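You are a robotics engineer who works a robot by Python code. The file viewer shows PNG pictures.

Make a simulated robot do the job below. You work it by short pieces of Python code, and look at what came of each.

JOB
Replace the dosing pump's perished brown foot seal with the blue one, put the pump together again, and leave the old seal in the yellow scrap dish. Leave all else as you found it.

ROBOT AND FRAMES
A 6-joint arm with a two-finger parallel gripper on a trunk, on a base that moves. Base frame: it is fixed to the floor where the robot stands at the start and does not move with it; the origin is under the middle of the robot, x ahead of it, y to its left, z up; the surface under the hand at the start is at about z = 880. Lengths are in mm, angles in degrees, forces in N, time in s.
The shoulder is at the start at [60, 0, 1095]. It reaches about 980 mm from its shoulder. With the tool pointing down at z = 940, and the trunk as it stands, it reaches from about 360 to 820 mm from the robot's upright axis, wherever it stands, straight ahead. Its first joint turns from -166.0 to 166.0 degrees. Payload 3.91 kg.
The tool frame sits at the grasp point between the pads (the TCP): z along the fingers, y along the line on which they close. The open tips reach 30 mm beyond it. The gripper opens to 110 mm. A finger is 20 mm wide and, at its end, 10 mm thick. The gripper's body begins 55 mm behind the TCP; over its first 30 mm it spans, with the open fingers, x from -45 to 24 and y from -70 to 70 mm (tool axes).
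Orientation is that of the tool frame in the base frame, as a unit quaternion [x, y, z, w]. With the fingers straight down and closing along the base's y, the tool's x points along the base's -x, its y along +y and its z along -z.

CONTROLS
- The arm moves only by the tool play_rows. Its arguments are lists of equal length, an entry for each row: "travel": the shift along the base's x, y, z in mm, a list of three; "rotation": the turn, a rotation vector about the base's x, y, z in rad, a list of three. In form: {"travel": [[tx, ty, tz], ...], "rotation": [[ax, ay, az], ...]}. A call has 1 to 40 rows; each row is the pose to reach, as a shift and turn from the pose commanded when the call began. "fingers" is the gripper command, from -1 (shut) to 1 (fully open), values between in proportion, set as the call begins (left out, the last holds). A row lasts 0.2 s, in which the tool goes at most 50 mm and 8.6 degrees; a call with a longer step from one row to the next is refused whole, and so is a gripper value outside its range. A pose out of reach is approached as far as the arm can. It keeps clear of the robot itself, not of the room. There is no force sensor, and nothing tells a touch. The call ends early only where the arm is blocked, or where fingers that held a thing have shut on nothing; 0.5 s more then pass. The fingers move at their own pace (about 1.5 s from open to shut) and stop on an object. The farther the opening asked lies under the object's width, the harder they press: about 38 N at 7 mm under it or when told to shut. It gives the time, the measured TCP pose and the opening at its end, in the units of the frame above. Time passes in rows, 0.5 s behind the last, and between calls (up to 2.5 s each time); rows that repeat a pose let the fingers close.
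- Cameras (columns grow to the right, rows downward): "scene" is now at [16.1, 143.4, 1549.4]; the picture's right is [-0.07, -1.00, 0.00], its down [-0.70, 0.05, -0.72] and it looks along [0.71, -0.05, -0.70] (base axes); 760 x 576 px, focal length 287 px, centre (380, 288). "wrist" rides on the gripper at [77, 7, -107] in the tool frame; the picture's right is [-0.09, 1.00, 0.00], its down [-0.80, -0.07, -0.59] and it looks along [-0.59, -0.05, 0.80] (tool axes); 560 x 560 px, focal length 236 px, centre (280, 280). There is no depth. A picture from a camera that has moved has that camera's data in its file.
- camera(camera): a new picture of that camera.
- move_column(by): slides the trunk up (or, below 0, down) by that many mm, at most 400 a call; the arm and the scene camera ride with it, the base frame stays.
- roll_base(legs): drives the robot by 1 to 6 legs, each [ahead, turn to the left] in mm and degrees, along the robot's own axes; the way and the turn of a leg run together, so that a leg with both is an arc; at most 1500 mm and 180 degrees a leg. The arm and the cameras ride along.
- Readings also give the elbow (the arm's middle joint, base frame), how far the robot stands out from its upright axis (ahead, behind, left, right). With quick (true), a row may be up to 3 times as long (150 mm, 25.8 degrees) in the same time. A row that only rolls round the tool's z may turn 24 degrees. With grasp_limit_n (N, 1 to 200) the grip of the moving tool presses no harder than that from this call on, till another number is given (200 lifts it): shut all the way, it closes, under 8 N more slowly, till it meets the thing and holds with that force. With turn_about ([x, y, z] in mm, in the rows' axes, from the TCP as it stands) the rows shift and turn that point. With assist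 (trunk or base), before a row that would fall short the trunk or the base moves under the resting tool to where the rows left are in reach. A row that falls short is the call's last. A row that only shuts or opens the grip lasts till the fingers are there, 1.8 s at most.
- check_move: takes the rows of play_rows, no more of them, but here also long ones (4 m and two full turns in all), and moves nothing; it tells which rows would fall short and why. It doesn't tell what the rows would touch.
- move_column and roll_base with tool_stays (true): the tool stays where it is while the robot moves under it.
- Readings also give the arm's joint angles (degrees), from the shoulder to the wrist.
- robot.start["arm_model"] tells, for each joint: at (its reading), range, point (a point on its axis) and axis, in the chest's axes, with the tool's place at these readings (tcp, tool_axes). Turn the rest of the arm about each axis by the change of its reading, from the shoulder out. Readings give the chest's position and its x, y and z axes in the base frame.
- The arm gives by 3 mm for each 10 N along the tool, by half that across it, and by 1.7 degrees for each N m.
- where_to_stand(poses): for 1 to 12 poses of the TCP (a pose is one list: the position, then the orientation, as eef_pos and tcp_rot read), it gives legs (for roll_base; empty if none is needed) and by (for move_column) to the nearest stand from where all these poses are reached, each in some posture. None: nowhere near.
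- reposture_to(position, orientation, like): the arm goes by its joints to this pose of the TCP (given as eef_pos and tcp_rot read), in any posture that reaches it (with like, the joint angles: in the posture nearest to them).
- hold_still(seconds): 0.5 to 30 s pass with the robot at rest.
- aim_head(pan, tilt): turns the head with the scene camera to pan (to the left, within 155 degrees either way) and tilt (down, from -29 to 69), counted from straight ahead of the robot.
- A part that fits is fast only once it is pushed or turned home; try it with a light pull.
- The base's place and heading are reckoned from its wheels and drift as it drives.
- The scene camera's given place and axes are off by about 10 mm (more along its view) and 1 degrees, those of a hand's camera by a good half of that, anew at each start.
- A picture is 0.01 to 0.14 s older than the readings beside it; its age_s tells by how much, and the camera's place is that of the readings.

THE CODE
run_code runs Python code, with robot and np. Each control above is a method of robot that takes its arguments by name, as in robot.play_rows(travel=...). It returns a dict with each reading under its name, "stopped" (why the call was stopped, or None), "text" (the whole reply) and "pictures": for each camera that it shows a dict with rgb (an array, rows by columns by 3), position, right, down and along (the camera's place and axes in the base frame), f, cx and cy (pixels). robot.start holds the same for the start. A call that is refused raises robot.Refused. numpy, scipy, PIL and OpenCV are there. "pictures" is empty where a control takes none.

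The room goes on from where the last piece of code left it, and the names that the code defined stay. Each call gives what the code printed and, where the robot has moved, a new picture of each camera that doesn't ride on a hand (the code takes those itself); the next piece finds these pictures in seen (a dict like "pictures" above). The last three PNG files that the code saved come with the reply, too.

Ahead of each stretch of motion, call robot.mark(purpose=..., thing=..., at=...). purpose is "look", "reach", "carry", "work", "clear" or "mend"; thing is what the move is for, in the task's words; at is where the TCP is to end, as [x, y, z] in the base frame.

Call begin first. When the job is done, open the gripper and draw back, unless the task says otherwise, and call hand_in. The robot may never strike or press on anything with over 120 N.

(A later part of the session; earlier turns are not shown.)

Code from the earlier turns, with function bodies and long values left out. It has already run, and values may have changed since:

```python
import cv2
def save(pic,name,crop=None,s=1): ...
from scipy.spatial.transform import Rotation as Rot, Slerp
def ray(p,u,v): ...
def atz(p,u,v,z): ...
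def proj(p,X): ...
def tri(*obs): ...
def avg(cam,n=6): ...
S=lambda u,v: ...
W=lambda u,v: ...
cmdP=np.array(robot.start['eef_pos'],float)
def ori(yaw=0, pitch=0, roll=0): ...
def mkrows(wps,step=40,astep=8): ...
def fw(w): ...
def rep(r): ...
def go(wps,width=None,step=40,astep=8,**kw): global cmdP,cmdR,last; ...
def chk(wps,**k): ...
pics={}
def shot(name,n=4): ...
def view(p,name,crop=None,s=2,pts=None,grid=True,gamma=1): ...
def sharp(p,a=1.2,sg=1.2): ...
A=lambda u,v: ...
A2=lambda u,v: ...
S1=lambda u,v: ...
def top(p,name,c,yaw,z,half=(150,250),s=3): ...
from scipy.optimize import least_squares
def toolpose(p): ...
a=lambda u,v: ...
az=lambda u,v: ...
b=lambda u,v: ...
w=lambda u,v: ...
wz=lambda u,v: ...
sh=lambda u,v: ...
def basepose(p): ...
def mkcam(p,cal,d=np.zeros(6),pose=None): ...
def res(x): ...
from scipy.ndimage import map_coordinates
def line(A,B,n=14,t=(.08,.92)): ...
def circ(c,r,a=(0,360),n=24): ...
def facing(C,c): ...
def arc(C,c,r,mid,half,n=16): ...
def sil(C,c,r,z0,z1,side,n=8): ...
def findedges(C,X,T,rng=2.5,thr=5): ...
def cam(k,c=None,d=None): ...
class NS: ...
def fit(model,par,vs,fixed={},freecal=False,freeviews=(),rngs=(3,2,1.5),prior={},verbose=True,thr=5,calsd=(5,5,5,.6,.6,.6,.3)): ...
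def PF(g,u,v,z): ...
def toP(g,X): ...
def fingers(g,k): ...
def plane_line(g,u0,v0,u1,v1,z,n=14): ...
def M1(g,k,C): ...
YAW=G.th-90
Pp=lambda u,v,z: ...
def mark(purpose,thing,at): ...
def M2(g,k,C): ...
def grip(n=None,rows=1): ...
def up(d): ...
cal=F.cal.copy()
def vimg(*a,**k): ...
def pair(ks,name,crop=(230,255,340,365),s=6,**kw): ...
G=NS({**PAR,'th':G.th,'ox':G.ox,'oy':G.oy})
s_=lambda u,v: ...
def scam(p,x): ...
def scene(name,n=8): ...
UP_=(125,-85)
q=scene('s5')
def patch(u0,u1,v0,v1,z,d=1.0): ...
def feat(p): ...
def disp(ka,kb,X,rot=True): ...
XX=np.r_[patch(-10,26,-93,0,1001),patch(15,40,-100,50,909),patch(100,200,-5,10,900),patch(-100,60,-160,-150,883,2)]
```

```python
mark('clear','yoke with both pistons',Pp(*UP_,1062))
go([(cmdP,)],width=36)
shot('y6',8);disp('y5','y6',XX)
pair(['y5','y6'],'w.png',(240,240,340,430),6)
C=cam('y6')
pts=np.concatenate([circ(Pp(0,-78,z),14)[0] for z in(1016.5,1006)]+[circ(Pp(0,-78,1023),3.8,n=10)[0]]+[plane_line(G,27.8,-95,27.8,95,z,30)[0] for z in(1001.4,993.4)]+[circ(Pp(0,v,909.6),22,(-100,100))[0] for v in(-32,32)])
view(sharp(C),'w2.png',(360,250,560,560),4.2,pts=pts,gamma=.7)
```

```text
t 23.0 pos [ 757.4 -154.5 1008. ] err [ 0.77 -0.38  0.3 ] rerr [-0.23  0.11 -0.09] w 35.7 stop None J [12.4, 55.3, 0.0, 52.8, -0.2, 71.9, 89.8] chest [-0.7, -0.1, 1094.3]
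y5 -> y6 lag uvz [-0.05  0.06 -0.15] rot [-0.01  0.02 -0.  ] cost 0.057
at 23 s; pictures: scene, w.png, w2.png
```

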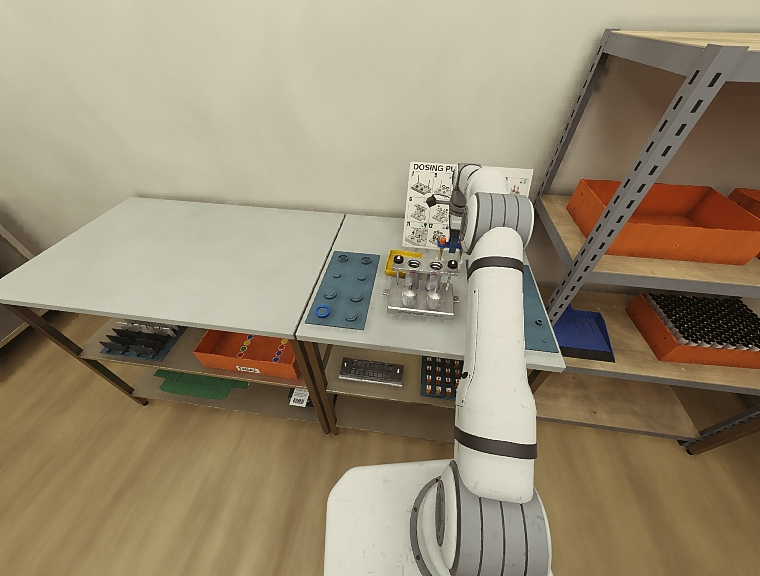

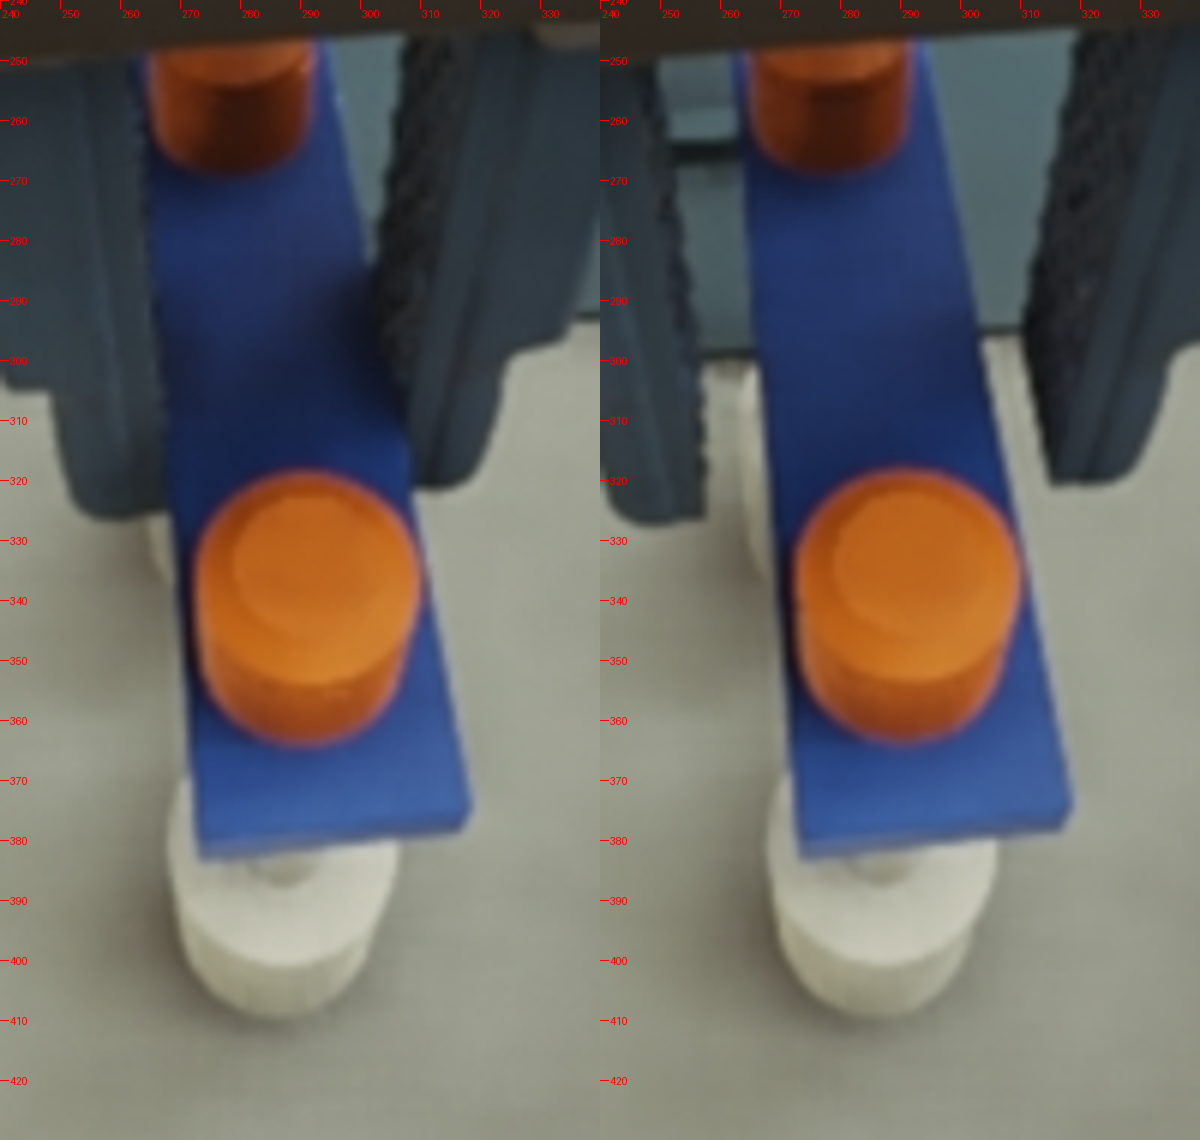

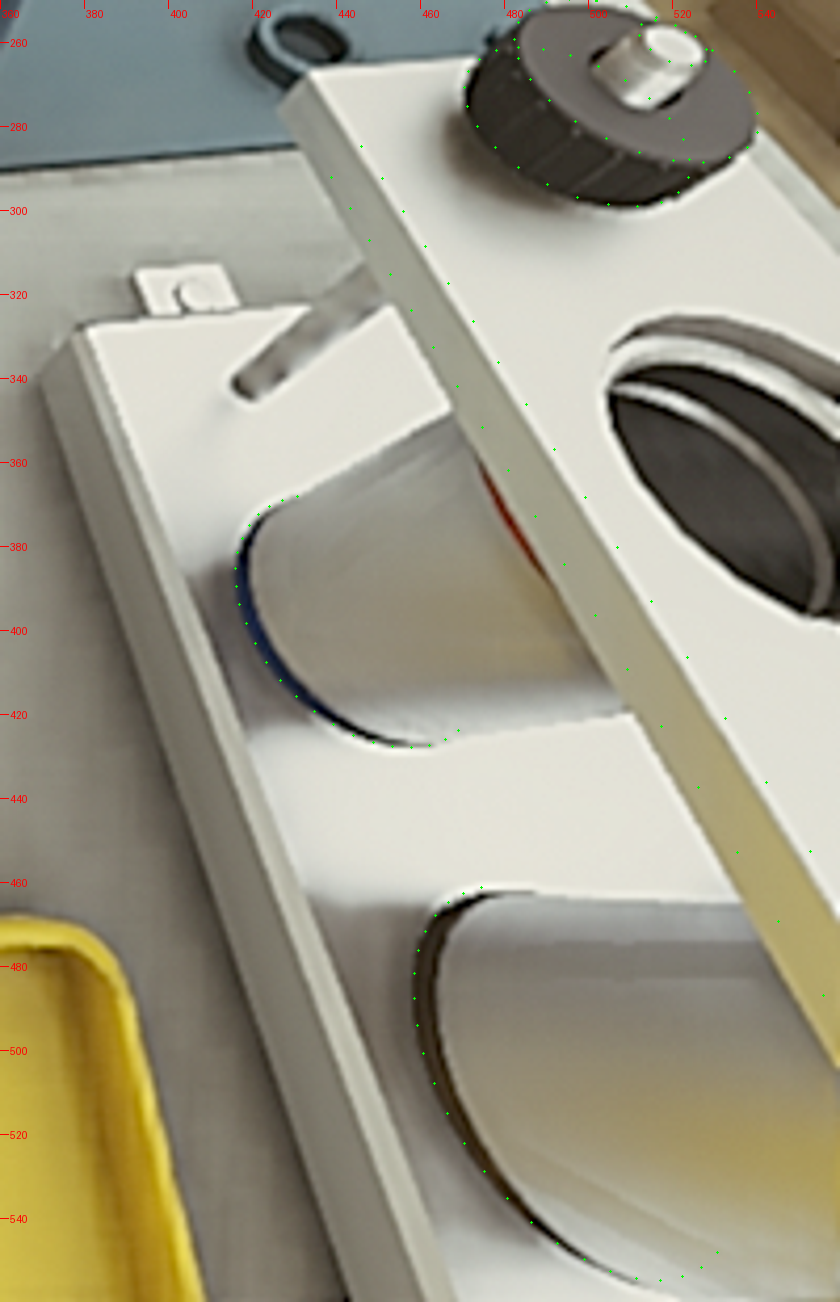

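```python
ZN=1034
mark('reach','right black nut',Pp(0,-78,ZN))
go([(Pp(125,-85,1050),None,22),(Pp(105,-84,1066),None,30),(Pp(18,-79,1066),None,32),(Pp(0,-78,1055),None,22),(Pp(0,-78,ZN),None,11)],width=46)
shot('n1')
mark('work','right black nut',Pp(0,-78,ZN+4))
grip();shot('n1g')
go([(up(4),None,2)]);shot('n1p')
XP=np.r_[patch(-32,32,-55,60,1001),patch(-105,-90,-100,50,909),patch(40,190,-160,-150,883,2),patch(-170,-50,-160,-150,883,2)]
disp('n1','n1g',XP);disp('n1g','n1p',XP)
pair(['n1','n1g','n1p'],'w.png',(240,260,330,400),5,pts=circ(Pp(0,-78,1016.5),14)[0])
```

```text
t 25.3 pos [ 636.1 -121.3 1034.2] err [ 0.14 -0.54  0.2 ] rerr [-0.23  0.11 -0.09] w 46.0 stop None J [11.8, 34.1, 0.0, 88.2, -0.2, 57.7, 90.5] chest [-0.8, -0.1, 1094.3]
t 26.6 pos [ 636.  -120.9 1033.6] err [ 0.04 -0.14 -0.4 ] rerr [-0.23  0.11  0.07] w 26.8 stop None J [11.8, 34.2, 0.0, 88.1, -0.2, 57.7, 90.5] chest [-0.5, -0.1, 1094.3]
t 27.2 pos [ 636.  -120.9 1033.6] err [ 0.04 -0.14 -4.4 ] rerr [-0.23  0.11  0.07] w 26.8 stop None J [11.8, 34.1, 0.0, 88.3, -0.2, 57.7, 90.5] chest [0.1, -0.8, 1093.9]
n1 -> n1g lag uvz [ 0.31  0.1  -0.55] rot [-0.   -0.02  0.  ] cost 0.213
n1g -> n1p lag uvz [ 0.   -0.   -3.99] rot [-0.    0.02  0.  ] cost 0.013
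at 27 s; pictures: scene, w.png
```

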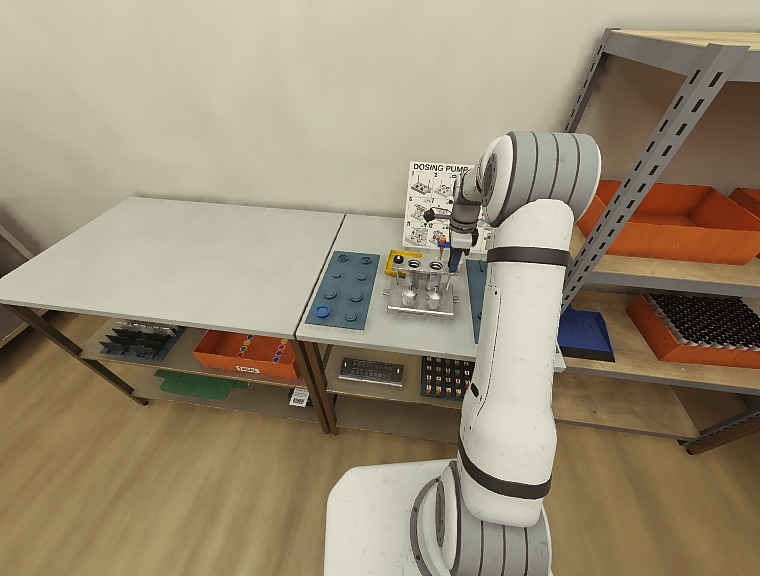

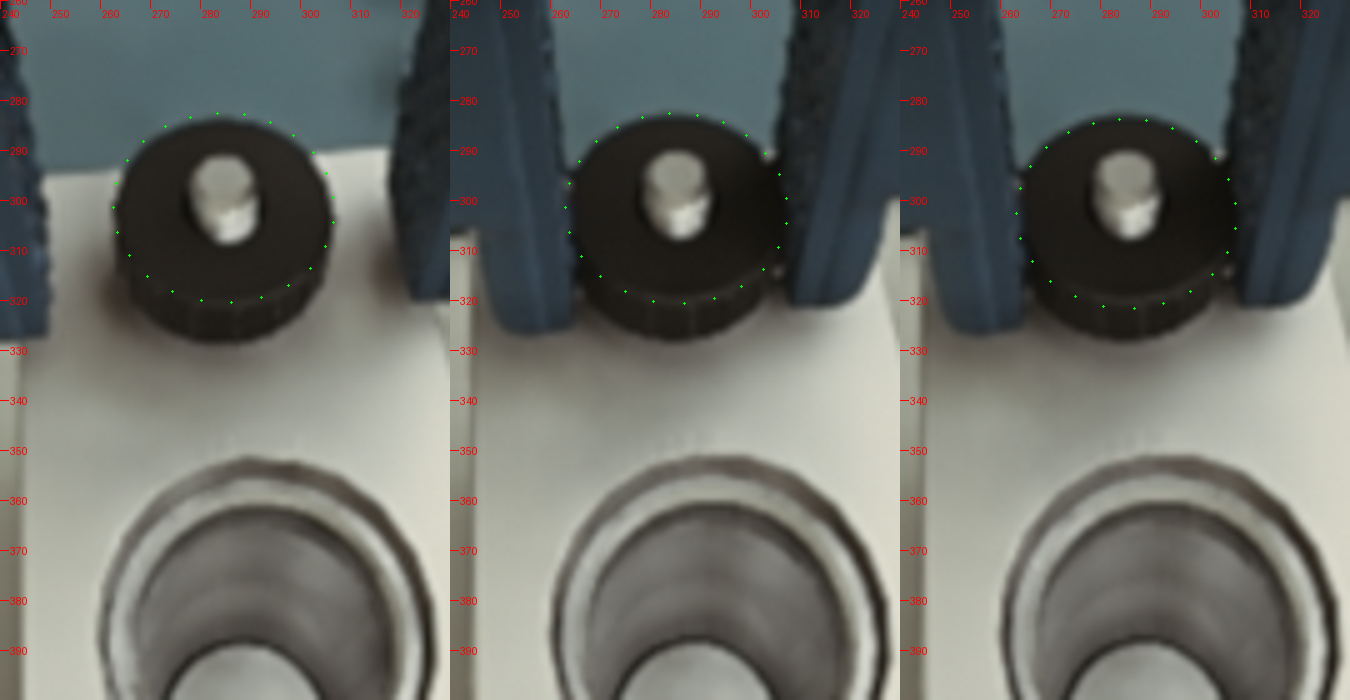

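```python
mark('work','right black nut',Pp(0,-78,ZN+2))
go([(Pp(0,-78,ZN+2),ori(YAW+8))]+[(Pp(0,-78,ZN+2),ori(YAW+100))],astep=19)
shot('n1t')
pair(['n1g','n1t'],'w.png',(250,270,320,340),10)
```

```text
t 28.9 pos [ 636.  -120.8 1034. ] err [ 0.04 -0.04 -2.  ] rerr [-0.11  0.   -0.04] w 26.8 stop None J [11.8, 34.0, 0.0, 88.3, 0.0, 57.4, -9.5] chest [-0.3, -0.7, 1094.1]
at 29 s; pictures: scene, w.png
```

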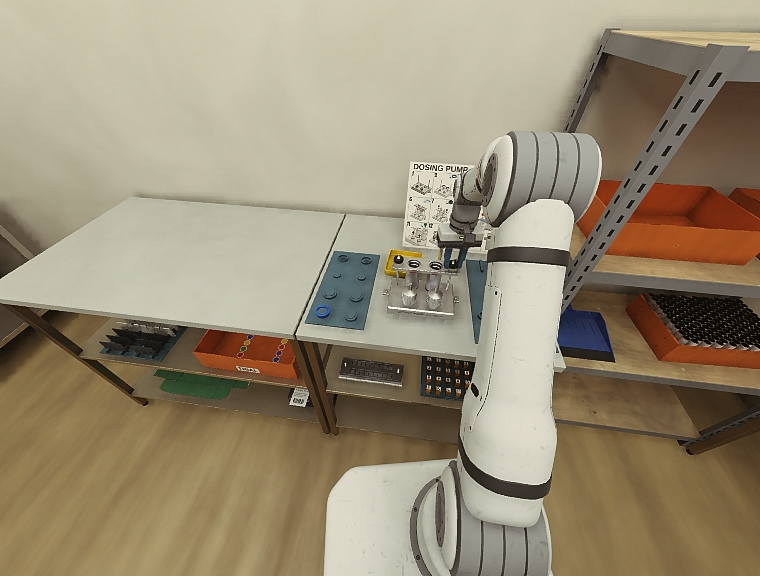

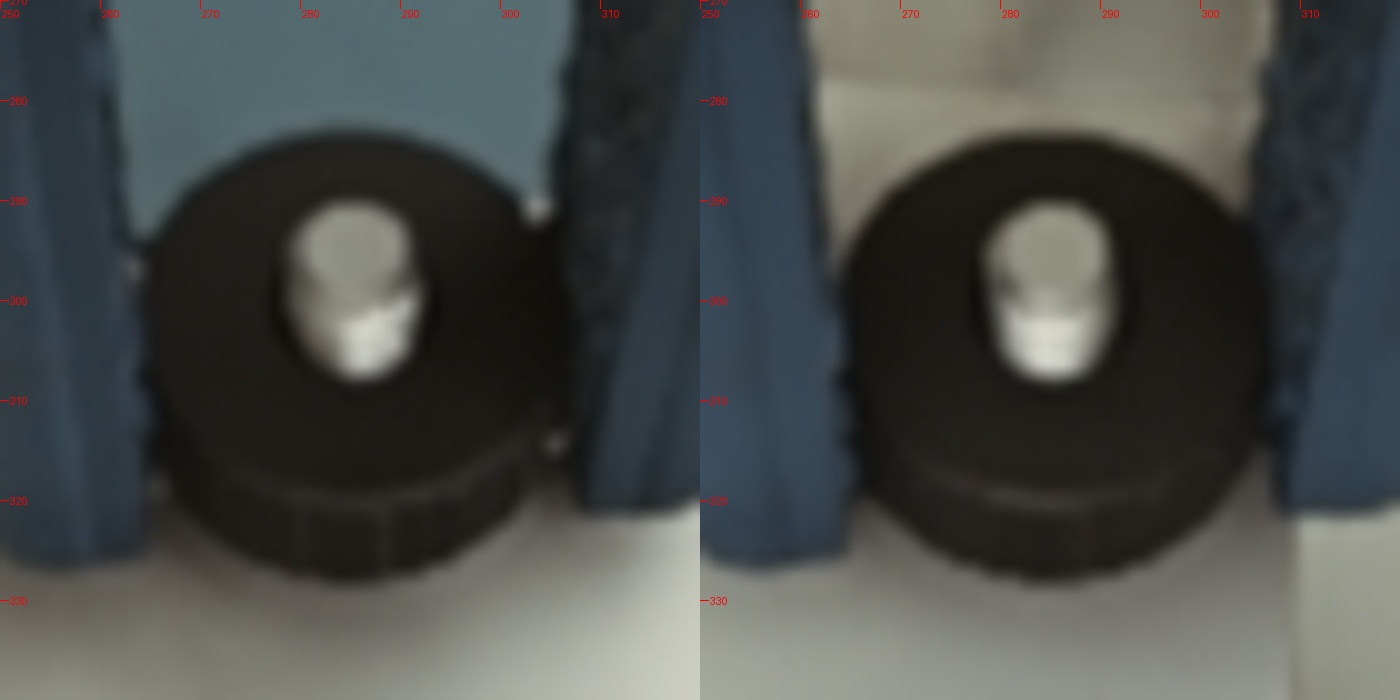

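```python
shot('n1t',12)
def rodtip(k):
    a=pics[k]['rgb'].astype(float).mean(2)[282:300,283:288].mean(1);lo=a[4:7].min();hi=a[11:15].max()
    i=np.argmax((a>(lo+hi)/2)&(np.arange(len(a))>4));return 282+i-.5+((lo+hi)/2-a[i-1])/(a[i]-a[i-1])
for k in('n1','n1g','n1p','n1t'):print(k,rodtip(k))
pair([sharp(cam(k)) for k in['n1p','n1t']],'w.png',(255,275,315,335),12,gamma=.5)
view('n1t','w2.png',(0,220,560,560),2.5)
```

```text
n1 291.5128755364807
n1g 290.5769230769231
n1p 290.58321579689704
n1t 290.60935524652336
at 29 s; pictures: w.png, w2.png
```

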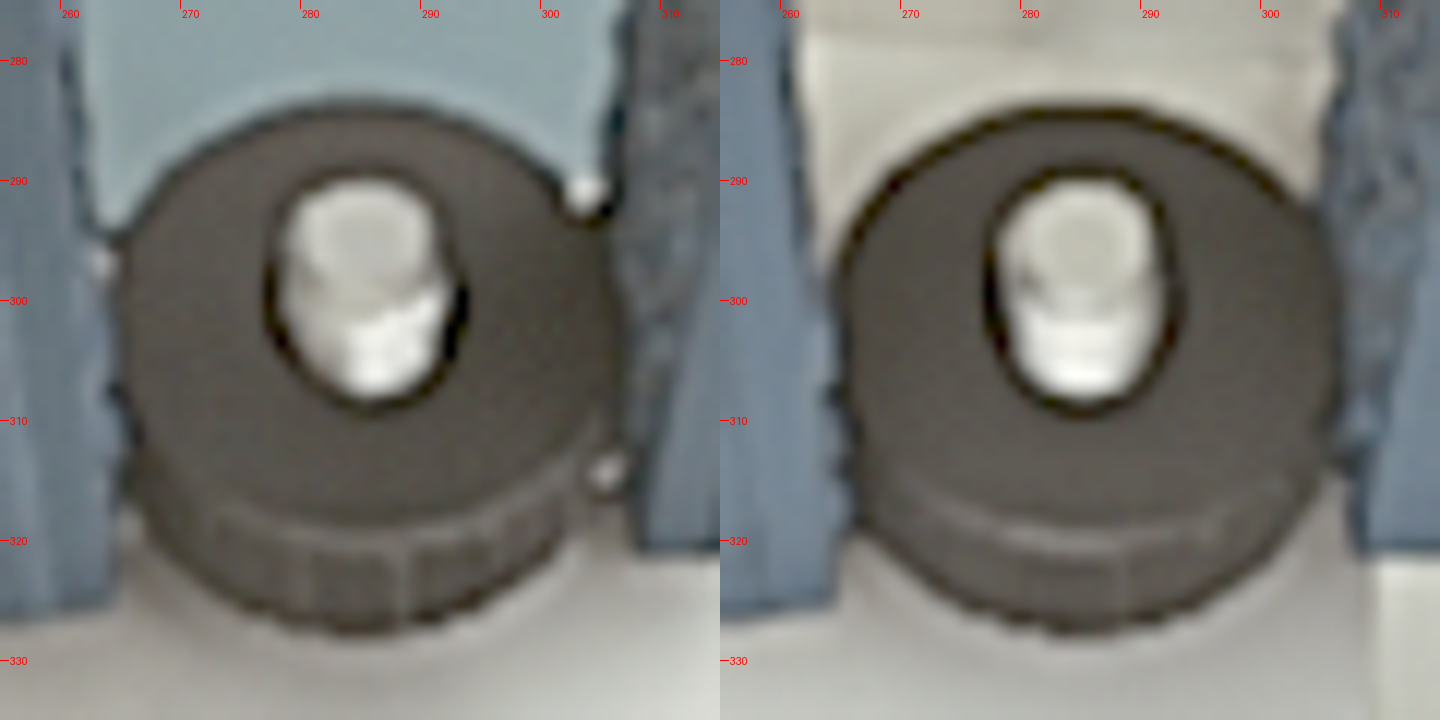

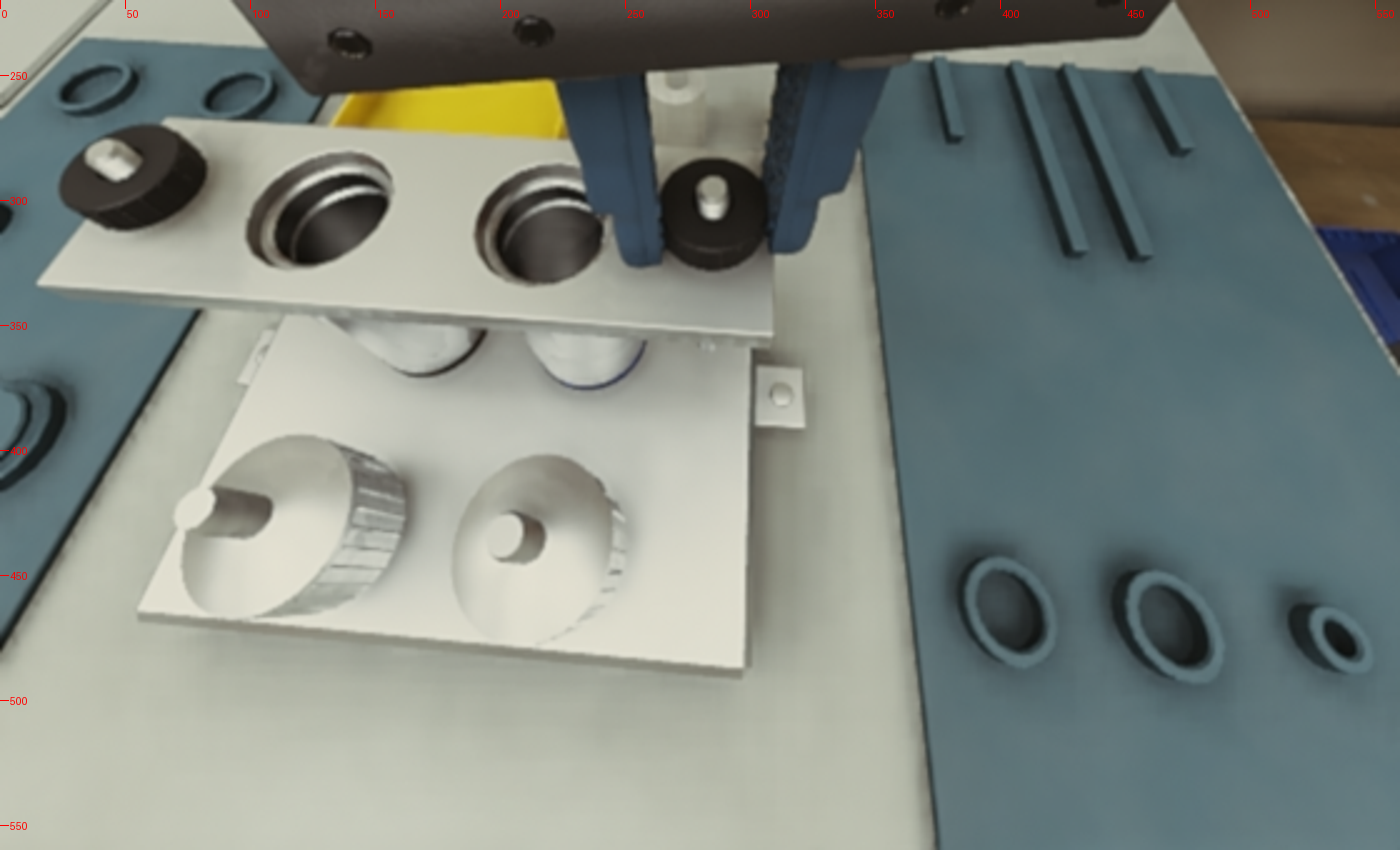

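```python
mark('work','right black nut',Pp(0,-78,ZN+8))
go([(Pp(0,-78,ZN+8),None,2)])
shot('n1q');print(rodtip('n1q'))
pair(['n1t','n1q'],'w.png',(250,270,320,340),10,gamma=.6)
```

```text
t 29.7 pos [ 636.2 -120.9 1034. ] err [ 0.24 -0.14 -8.  ] rerr [0.   0.23 0.18] w 26.8 stop None J [11.8, 34.0, 0.0, 88.3, 0.0, 57.8, -9.6] chest [1.3, -1.0, 1093.8]
290.8802631578947
at 30 s; pictures: scene, w.png
```

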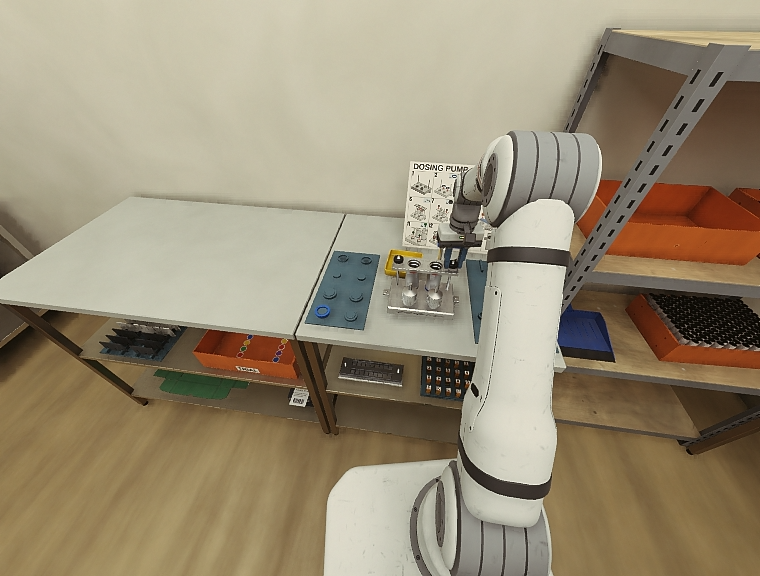

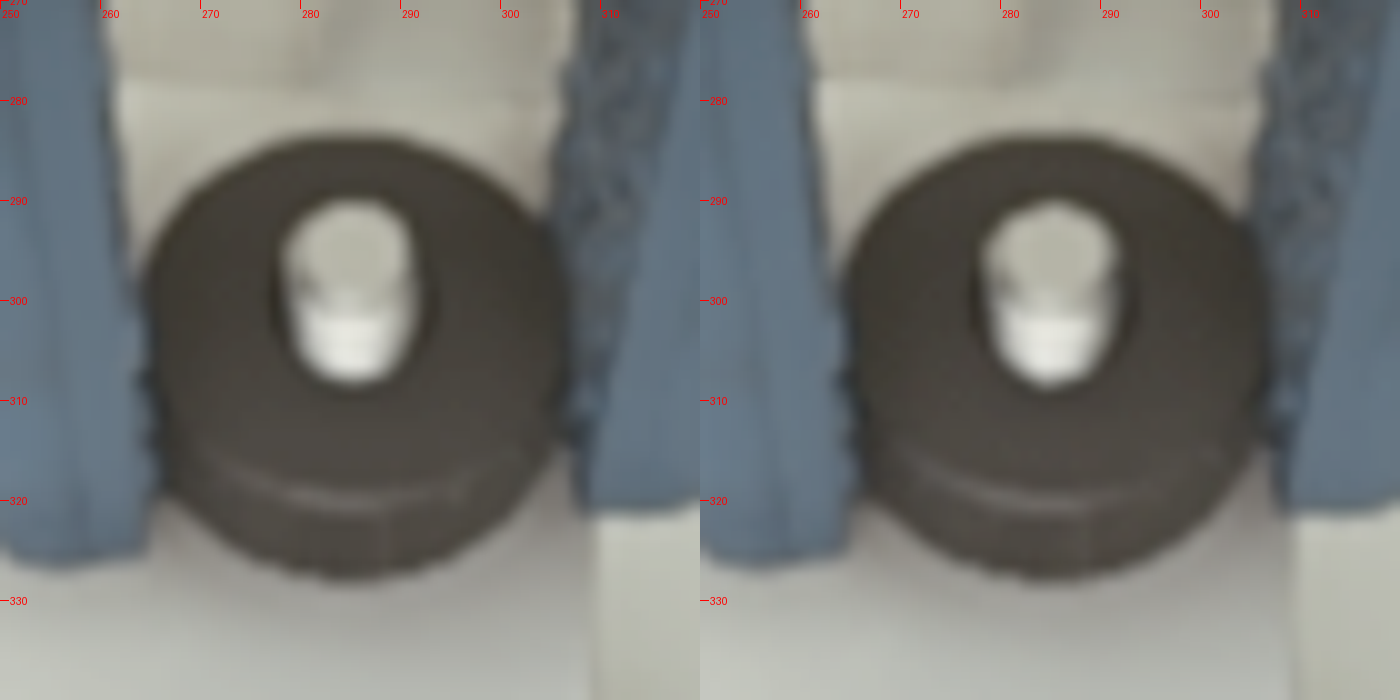

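```python
mark('work','right black nut',Pp(0,-78,ZN+2.5))
go([(Pp(0,-78,ZN+2.5),ori(YAW+108))]+[(Pp(0,-78,ZN+2.5),ori(YAW+255))],astep=22)
shot('n1r');print(rodtip('n1r'))
pair(['n1t','n1r'],'w.png',(250,270,320,340),10,gamma=.6)
```

```text
t 32.0 pos [ 636.  -120.2 1033.4] err [ 0.04  0.56 -3.1 ] rerr [-0.14 -0.08  0.42] w 26.8 stop None J [11.8, 33.9, 0.0, 88.4, -0.1, 57.4, -164.9] chest [0.6, -0.2, 1094.5]
291.55106888361047
at 32 s; pictures: scene, w.png
```

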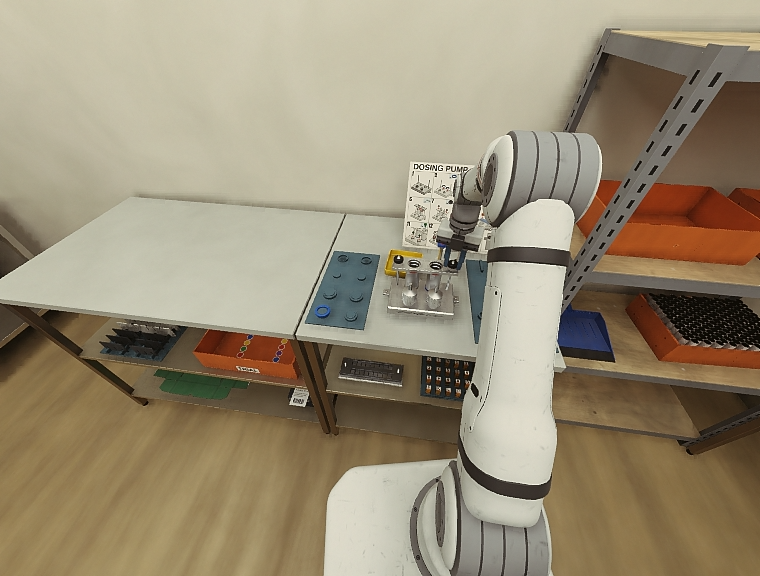

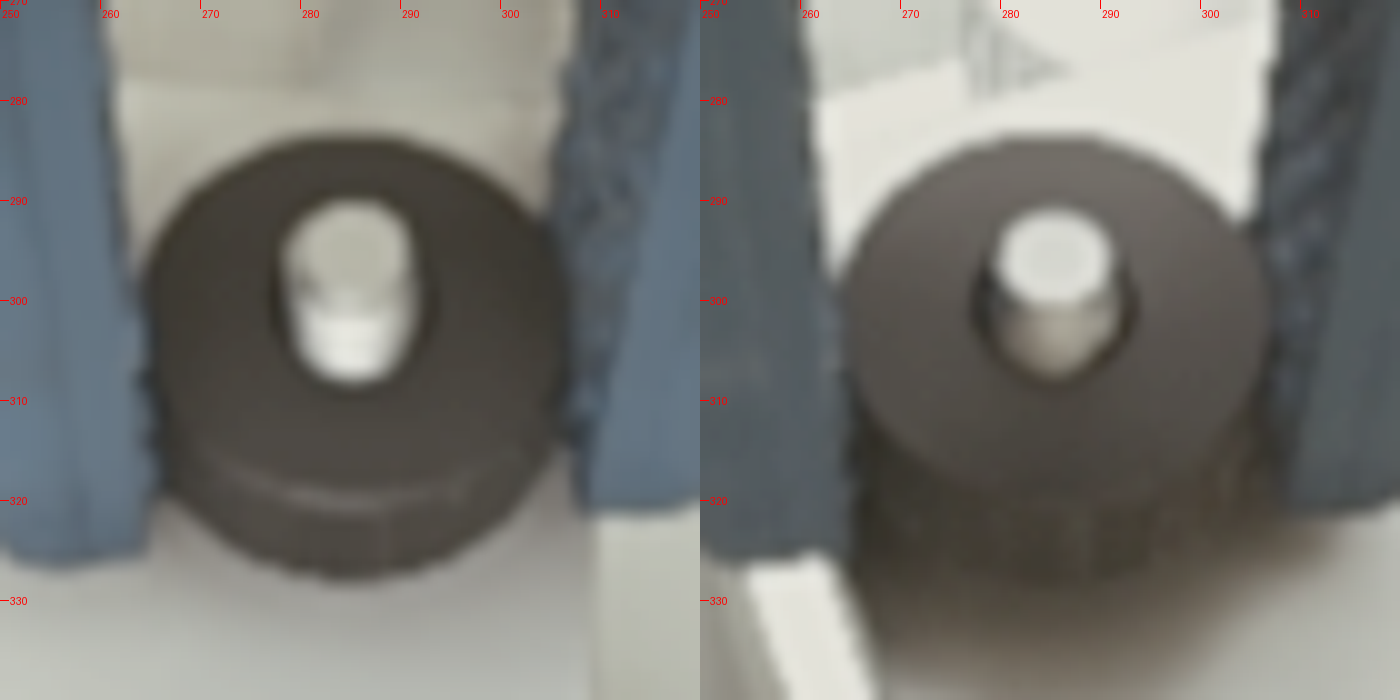

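```python
def spin(p,a0,a1,st=23.5):
    # first row carries the small shift, the others only roll
    s=np.sign(a1-a0);w=[]
    if np.linalg.norm(np.array(p)-cmdP)>1e-6: a0=a0+8*s;w.append((p,ori(YAW+a0)))
    n=int(np.ceil(abs(a1-a0)/st));w+=[(p,ori(YAW+a)) for a in np.linspace(a0,a1,n+1)[1:]]
    return go(w,astep=24)
mark('work','right black nut',Pp(0,-78,ZN+4))
go([(cmdP,)],width=38)
spin(Pp(0,-78,ZN+.5),255,-75)
grip();shot('n1s');print(rodtip('n1s'))
spin(Pp(0,-78,ZN+4.5),-75,255)
shot('n1u');print(rodtip('n1u'))
pair(['n1s','n1u'],'w.png',(250,270,320,340),10,gamma=.6)
```

```text
t 33.2 pos [ 636.3 -119.9 1038.9] err [0.34 0.86 2.4 ] rerr [-0.05 -0.22 -0.05] w 37.8 stop None J [11.8, 33.8, 0.0, 88.0, -0.1, 57.9, -164.4] chest [0.1, -0.1, 1094.5]
t 37.1 pos [ 636.2 -119.8 1034.2] err [ 0.24  0.96 -0.3 ] rerr [-0.23  0.11  0.23] w 37.8 stop None J [11.8, 34.1, 0.0, 88.1, -0.1, 57.8, 165.3] chest [0.1, -0.1, 1094.5]
t 37.9 pos [ 636.4 -120.  1033.8] err [ 0.44  0.76 -0.7 ] rerr [-0.23  0.11  0.23] w 25.8 stop None J [11.8, 34.2, 0.0, 88.1, -0.2, 57.8, 165.3] chest [0.1, -0.2, 1094.5]
290.93052837573384
t 41.4 pos [ 636.6 -121.3 1035.4] err [ 0.64 -0.54 -3.1 ] rerr [ 0.2  -0.17  0.18] w 25.9 stop None J [11.9, 33.9, 0.0, 88.4, 0.1, 57.6, -164.9] chest [0.9, -0.2, 1094.5]
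292.1804703476483
at 41 s; pictures: scene, w.png
```

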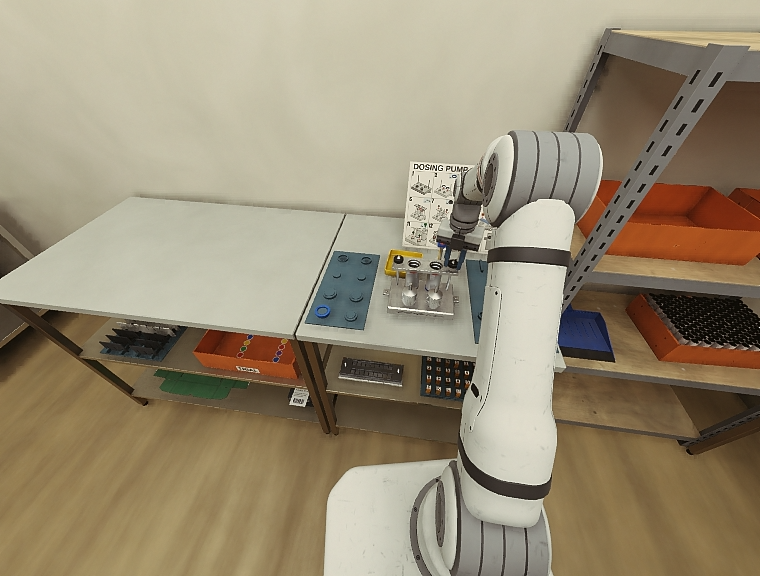

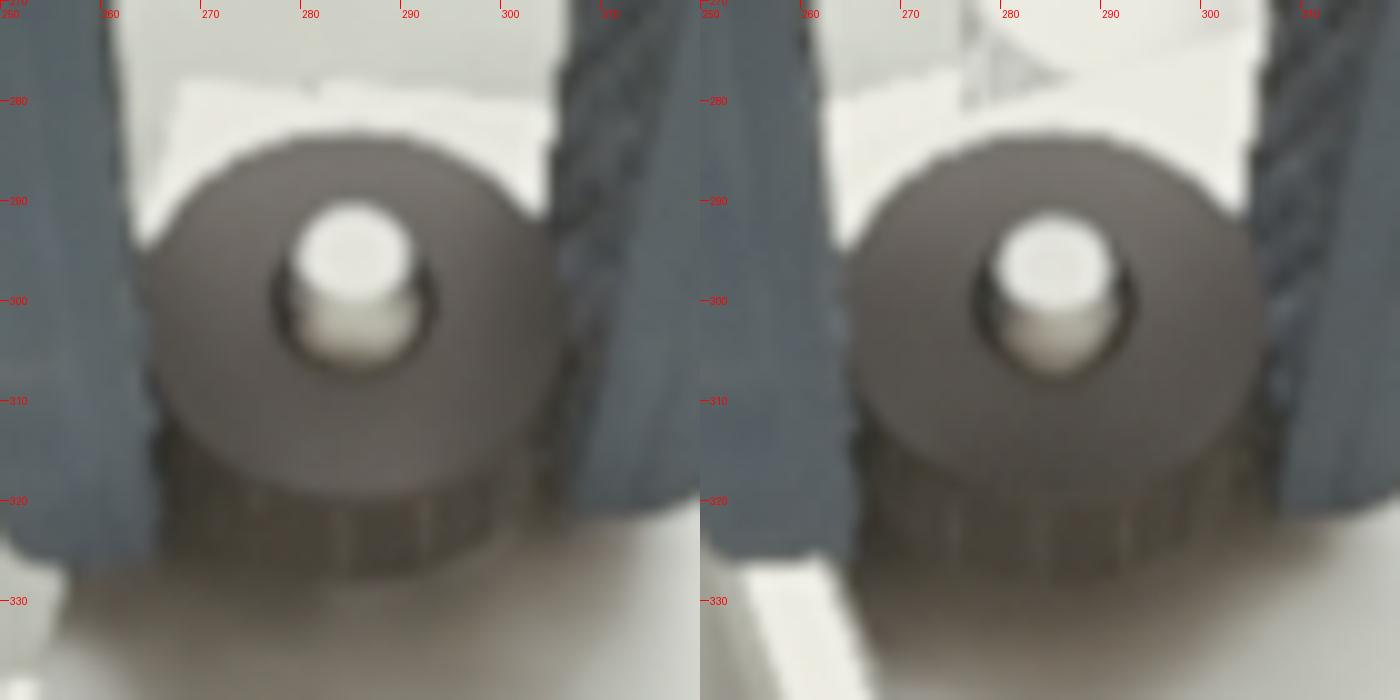

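```python
def Mnut(g,k,C):
    return [circ([g.x,g.y,g.zn],13.85,(125,235),30),circ([g.x,g.y,g.zr],3.6,(100,260),16)]
def nutrod(k,zr=10):
    F=fit(Mnut,dict(x=0,y=0,zn=17,zr=zr),[k+'@t'],prior=dict(x=.01),verbose=False,rngs=(2,1.2));p=F.par;print(k,'nut z',round(p['zn'],2),'rod z',round(p['zr'],2),'stick-out',round(p['zn']-p['zr'],2),'y',round(p['y'],2));return F
for k in('n1','n1g','n1p','n1t','n1q','n1r','n1s','n1u'):nutrod(k)
XA=np.r_[patch(-32,32,-55,60,1001),patch(20,32,-100,-55,1001),patch(15,40,-100,50,909,1.5),patch(-100,190,-160,-150,883,2)]
disp('n1r','n1u',XA)
view('n1u','w.png',(0,220,560,560),2.5)
```

```text
n1 nut z 17.53 rod z 11.25 stick-out 6.28 y 0.49
n1g nut z 16.67 rod z 10.31 stick-out 6.36 y 0.12
n1p nut z 16.69 rod z 10.29 stick-out 6.41 y 0.15
n1t nut z 16.93 rod z 10.36 stick-out 6.57 y 0.15
n1q nut z 16.94 rod z 10.58 stick-out 6.36 y 0.12
n1r nut z 17.08 rod z 11.42 stick-out 5.66 y 0.02
n1s nut z 16.8 rod z 10.87 stick-out 5.93 y 0.03
n1u nut z 16.84 rod z 12.17 stick-out 4.67 y 0.03
n1r -> n1u lag uvz [-0.06  0.38 -1.71] rot [ 0.13  0.13 -0.13] cost 0.258
at 41 s; pictures: w.png
```

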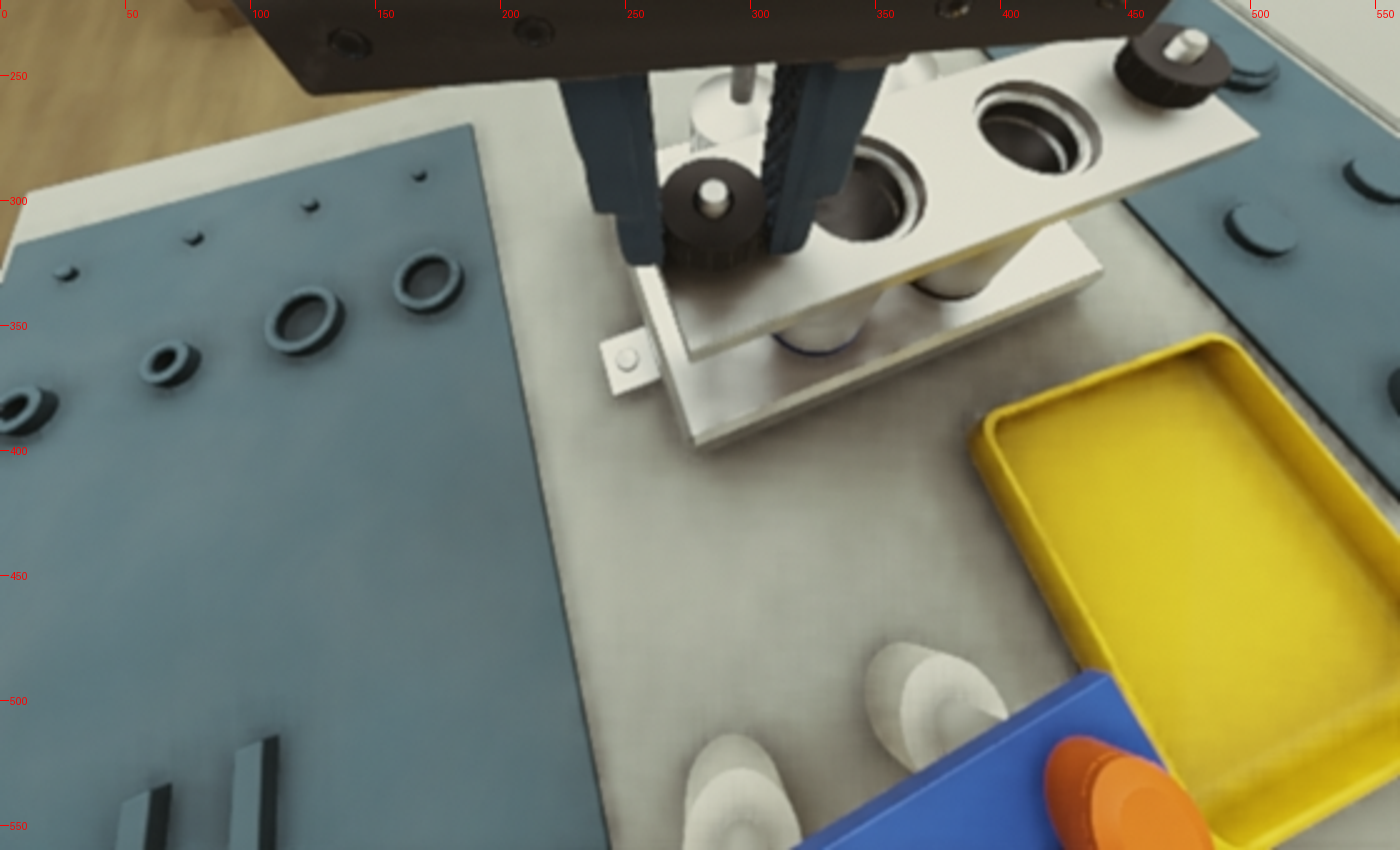

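```python
mark('work','right black nut',Pp(0,-78,ZN+5.5))
go([(cmdP,)],width=38)
spin(Pp(0,-78,ZN+1.5),255,-75)
grip();shot('n1s2');nutrod('n1s2',12)
spin(Pp(0,-78,ZN+5.5),-75,255)
shot('n1u2');nutrod('n1u2',13.5)
pair(['n1s2','n1u2'],'w.png',(250,270,320,340),10,gamma=.6)
```

```text
t 42.4 pos [ 636.7 -120.  1037.6] err [ 0.74  0.76 -0.9 ] rerr [ 0.31 -0.19  0.06] w 37.6 stop None J [11.9, 33.8, 0.0, 88.1, 0.2, 58.1, -164.9] chest [0.2, -0.1, 1094.5]
t 45.8 pos [ 637.1 -121.4 1035.5] err [ 1.14 -0.64  0.  ] rerr [ 0.23  0.12 -0.12] w 37.6 stop None J [11.9, 34.1, 0.0, 87.9, 0.3, 58.1, 165.2] chest [1.1, 0.6, 1094.8]
t 46.6 pos [ 637.3 -121.3 1035. ] err [ 1.34 -0.54 -0.5 ] rerr [ 0.22  0.23 -0.  ] w 25.9 stop None J [11.9, 34.2, 0.0, 87.9, 0.3, 58.1, 165.2] chest [1.2, 0.6, 1094.8]
n1s2 nut z 16.75 rod z 11.96 stick-out 4.8 y 0.03
t 50.2 pos [ 637.1 -121.6 1036.1] err [ 1.14 -0.84 -3.4 ] rerr [-0.06  0.25  0.06] w 25.8 stop None J [11.8, 34.0, 0.0, 87.9, 0.0, 58.2, -164.6] chest [1.5, 0.4, 1094.8]
n1u2 nut z 16.72 rod z 13.07 stick-out 3.65 y 0.05
at 50 s; pictures: scene, w.png
```

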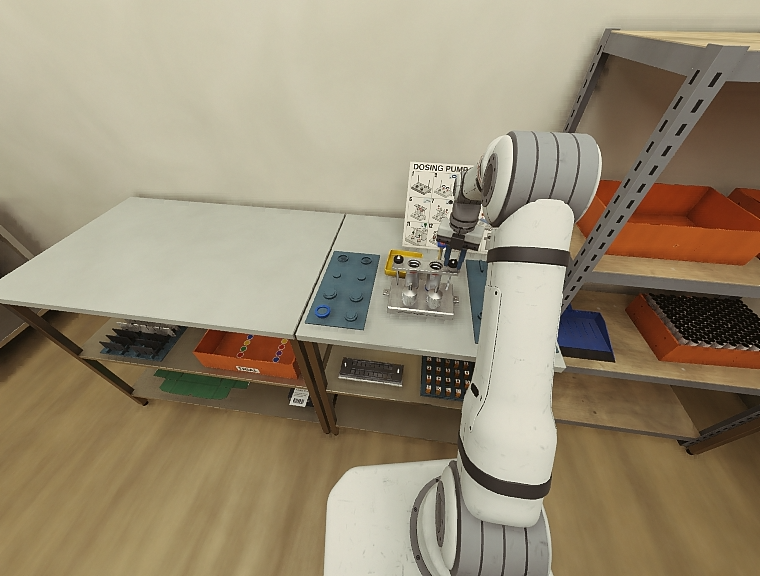

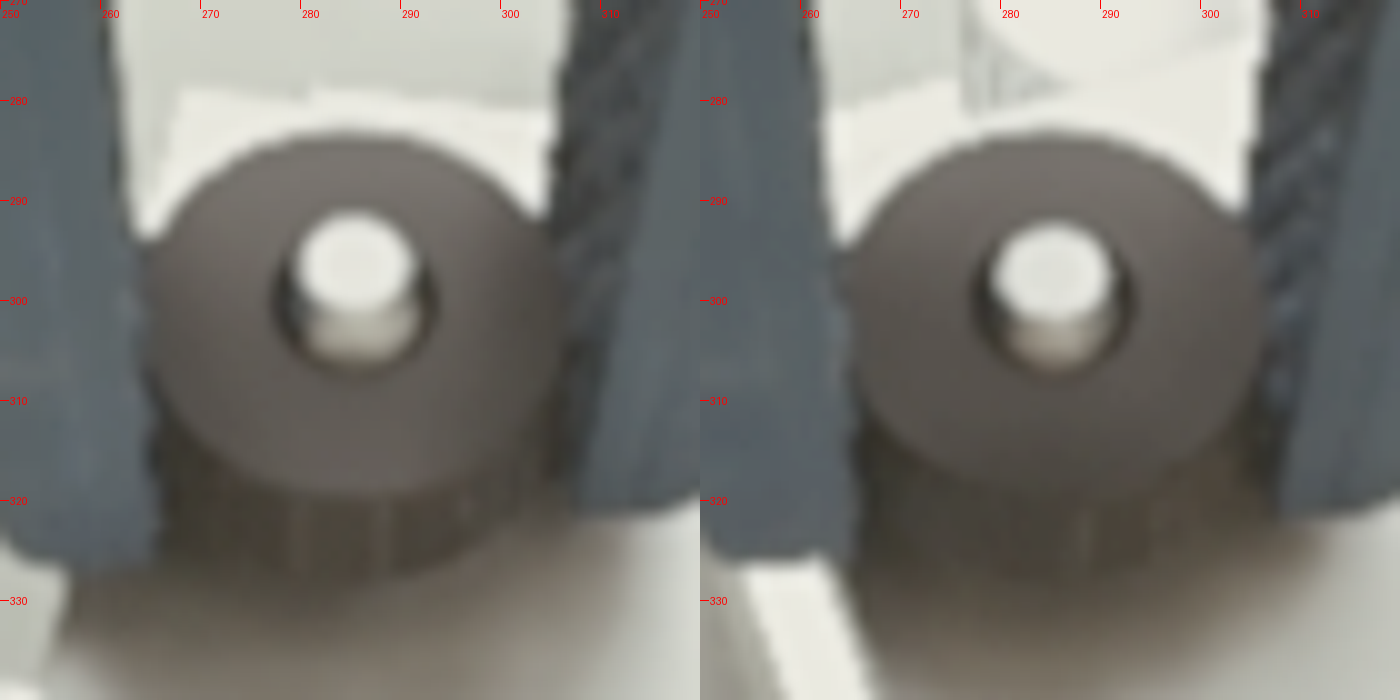

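```python
def unscrew(v,h,name,thing):
    mark('work',thing,Pp(0,v,ZN+h+4))
    go([(cmdP,)],width=38)
    spin(Pp(0,v,ZN+h),255,-75)
    grip()
    r=spin(Pp(0,v,ZN+h+4.5),-75,255)
    shot(name);print(r['robot x, y, heading'])
    return r['eef_pos'][2]-cmdP[2]
e=unscrew(-78,2.7,'n1u3','right black nut');nutrod('n1u3',14.3)
pair(['n1u2','n1u3'],'w.png',(250,270,320,340),10,gamma=.6)
```

```text
t 50.7 pos [ 637.4 -122.5 1041. ] err [ 1.44 -1.74  1.5 ] rerr [0.03 0.11 0.18] w 37.8 stop None J [11.8, 33.9, 0.0, 87.5, 0.0, 58.6, -164.9] chest [1.1, 0.5, 1095.0]
t 54.3 pos [ 636.1 -120.3 1036.4] err [ 0.14  0.46 -0.3 ] rerr [ 0.23 -0.11 -0.46] w 37.8 stop None J [11.9, 33.9, 0.0, 88.1, 0.3, 57.9, 165.6] chest [1.2, 0.5, 1094.8]
t 54.8 pos [ 635.3 -120.5 1036.3] err [-0.66  0.26 -0.4 ] rerr [0.23 0.01 0.11] w 26.8 stop None J [11.9, 33.9, 0.0, 88.0, 0.3, 58.0, 165.1] chest [1.1, 0.5, 1094.8]
t 58.2 pos [ 636.9 -121.1 1037.9] err [ 0.94 -0.34 -3.3 ] rerr [ 0.11 -0.03  0.06] w 26.8 stop None J [11.9, 33.8, 0.0, 88.0, 0.1, 58.2, -164.8] chest [1.5, 0.4, 1094.8]
[0.9, 0.3, 0.0]
n1u3 nut z 17.81 rod z 15.3 stick-out 2.52 y 0.01
at 58 s; pictures: scene, w.png
```

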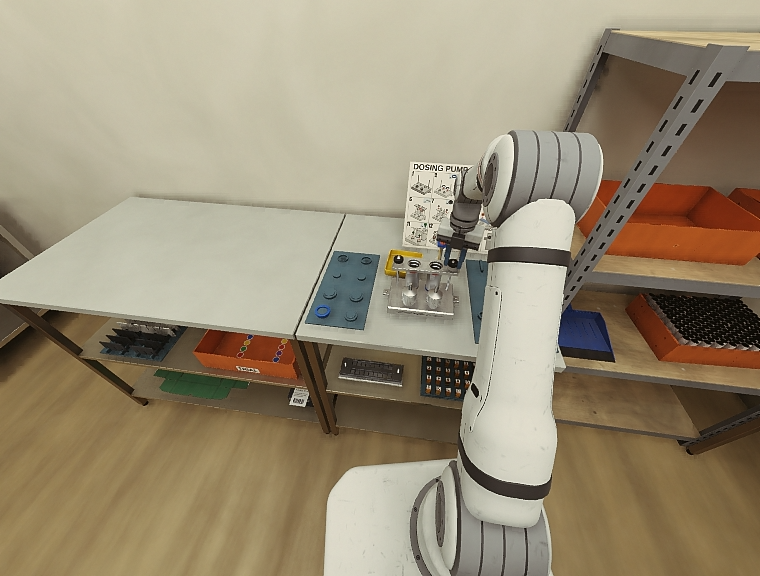

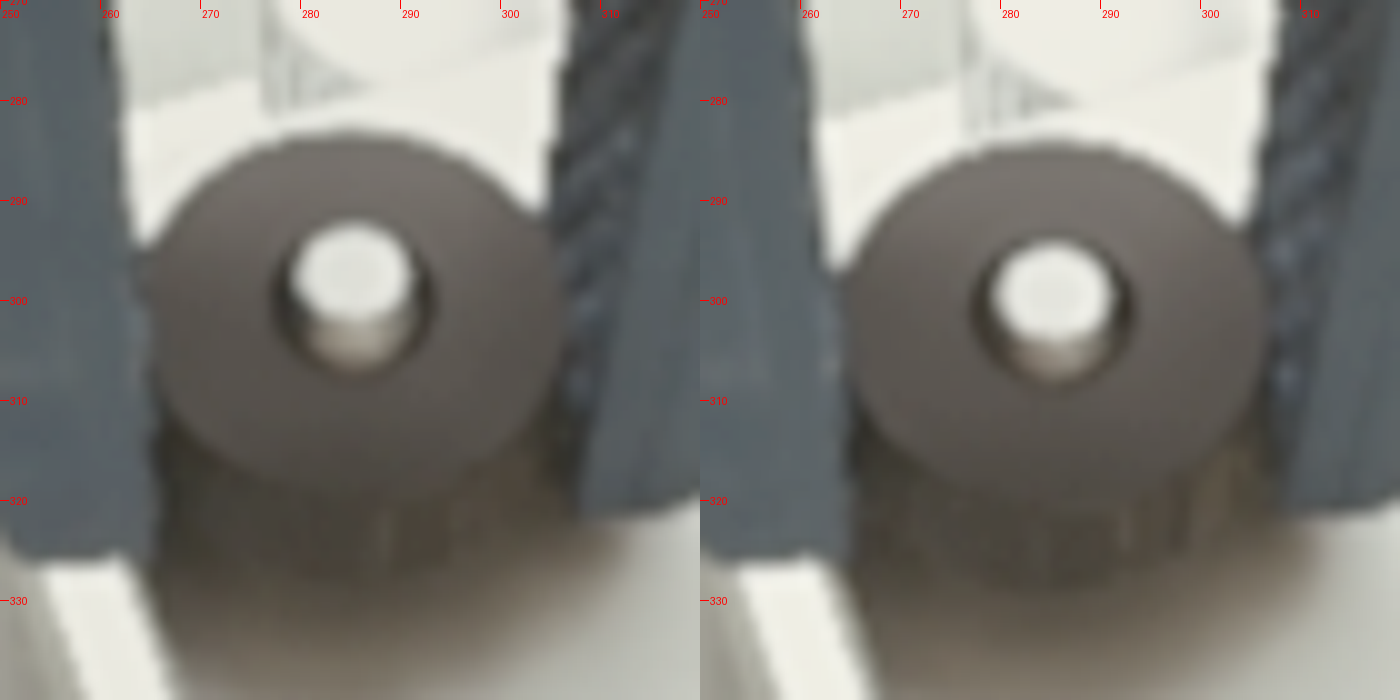

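```python
import time
t0=time.time()
h=2.7
for i in range(4,6):
    h+=1.146
    e=unscrew(-78,h,f'n1u{i}','right black nut')
    if e>-1.5:break
print(time.time()-t0)
pair([f'n1u{i-1}',f'n1u{i}'],'w.png',(250,270,320,340),10,gamma=.6)
```

```text
t 59.3 pos [ 635.8 -121.4 1041.3] err [-0.16 -0.64  0.1 ] rerr [ 0.11 -0.03  0.06] w 38.1 stop None J [11.9, 33.6, 0.0, 87.8, 0.1, 58.5, -164.8] chest [1.3, 0.5, 1094.8]
t 62.8 pos [ 637.2 -120.5 1038.2] err [1.24 0.26 0.35] rerr [ 0.11  0.   -0.23] w 38.1 stop None J [11.9, 33.9, 0.0, 87.8, 0.1, 58.2, 165.6] chest [1.2, 0.6, 1094.8]
t 63.3 pos [ 635.  -121.2 1038.6] err [-0.96 -0.44  0.75] rerr [ 0.11  0.12 -0.  ] w 26.0 stop None J [11.9, 33.9, 0.0, 87.9, 0.1, 58.2, 165.3] chest [1.0, 0.5, 1094.9]
t 66.7 pos [ 637.3 -120.3 1042. ] err [ 1.34  0.46 -0.35] rerr [-0.   -0.    0.18] w 25.9 stop None J [11.8, 33.6, 0.0, 87.6, 0.0, 58.7, -164.6] chest [1.2, 0.5, 1094.8]
[0.9, 0.3, 0.0]
10.808450937271118
at 67 s; pictures: scene, w.png
```

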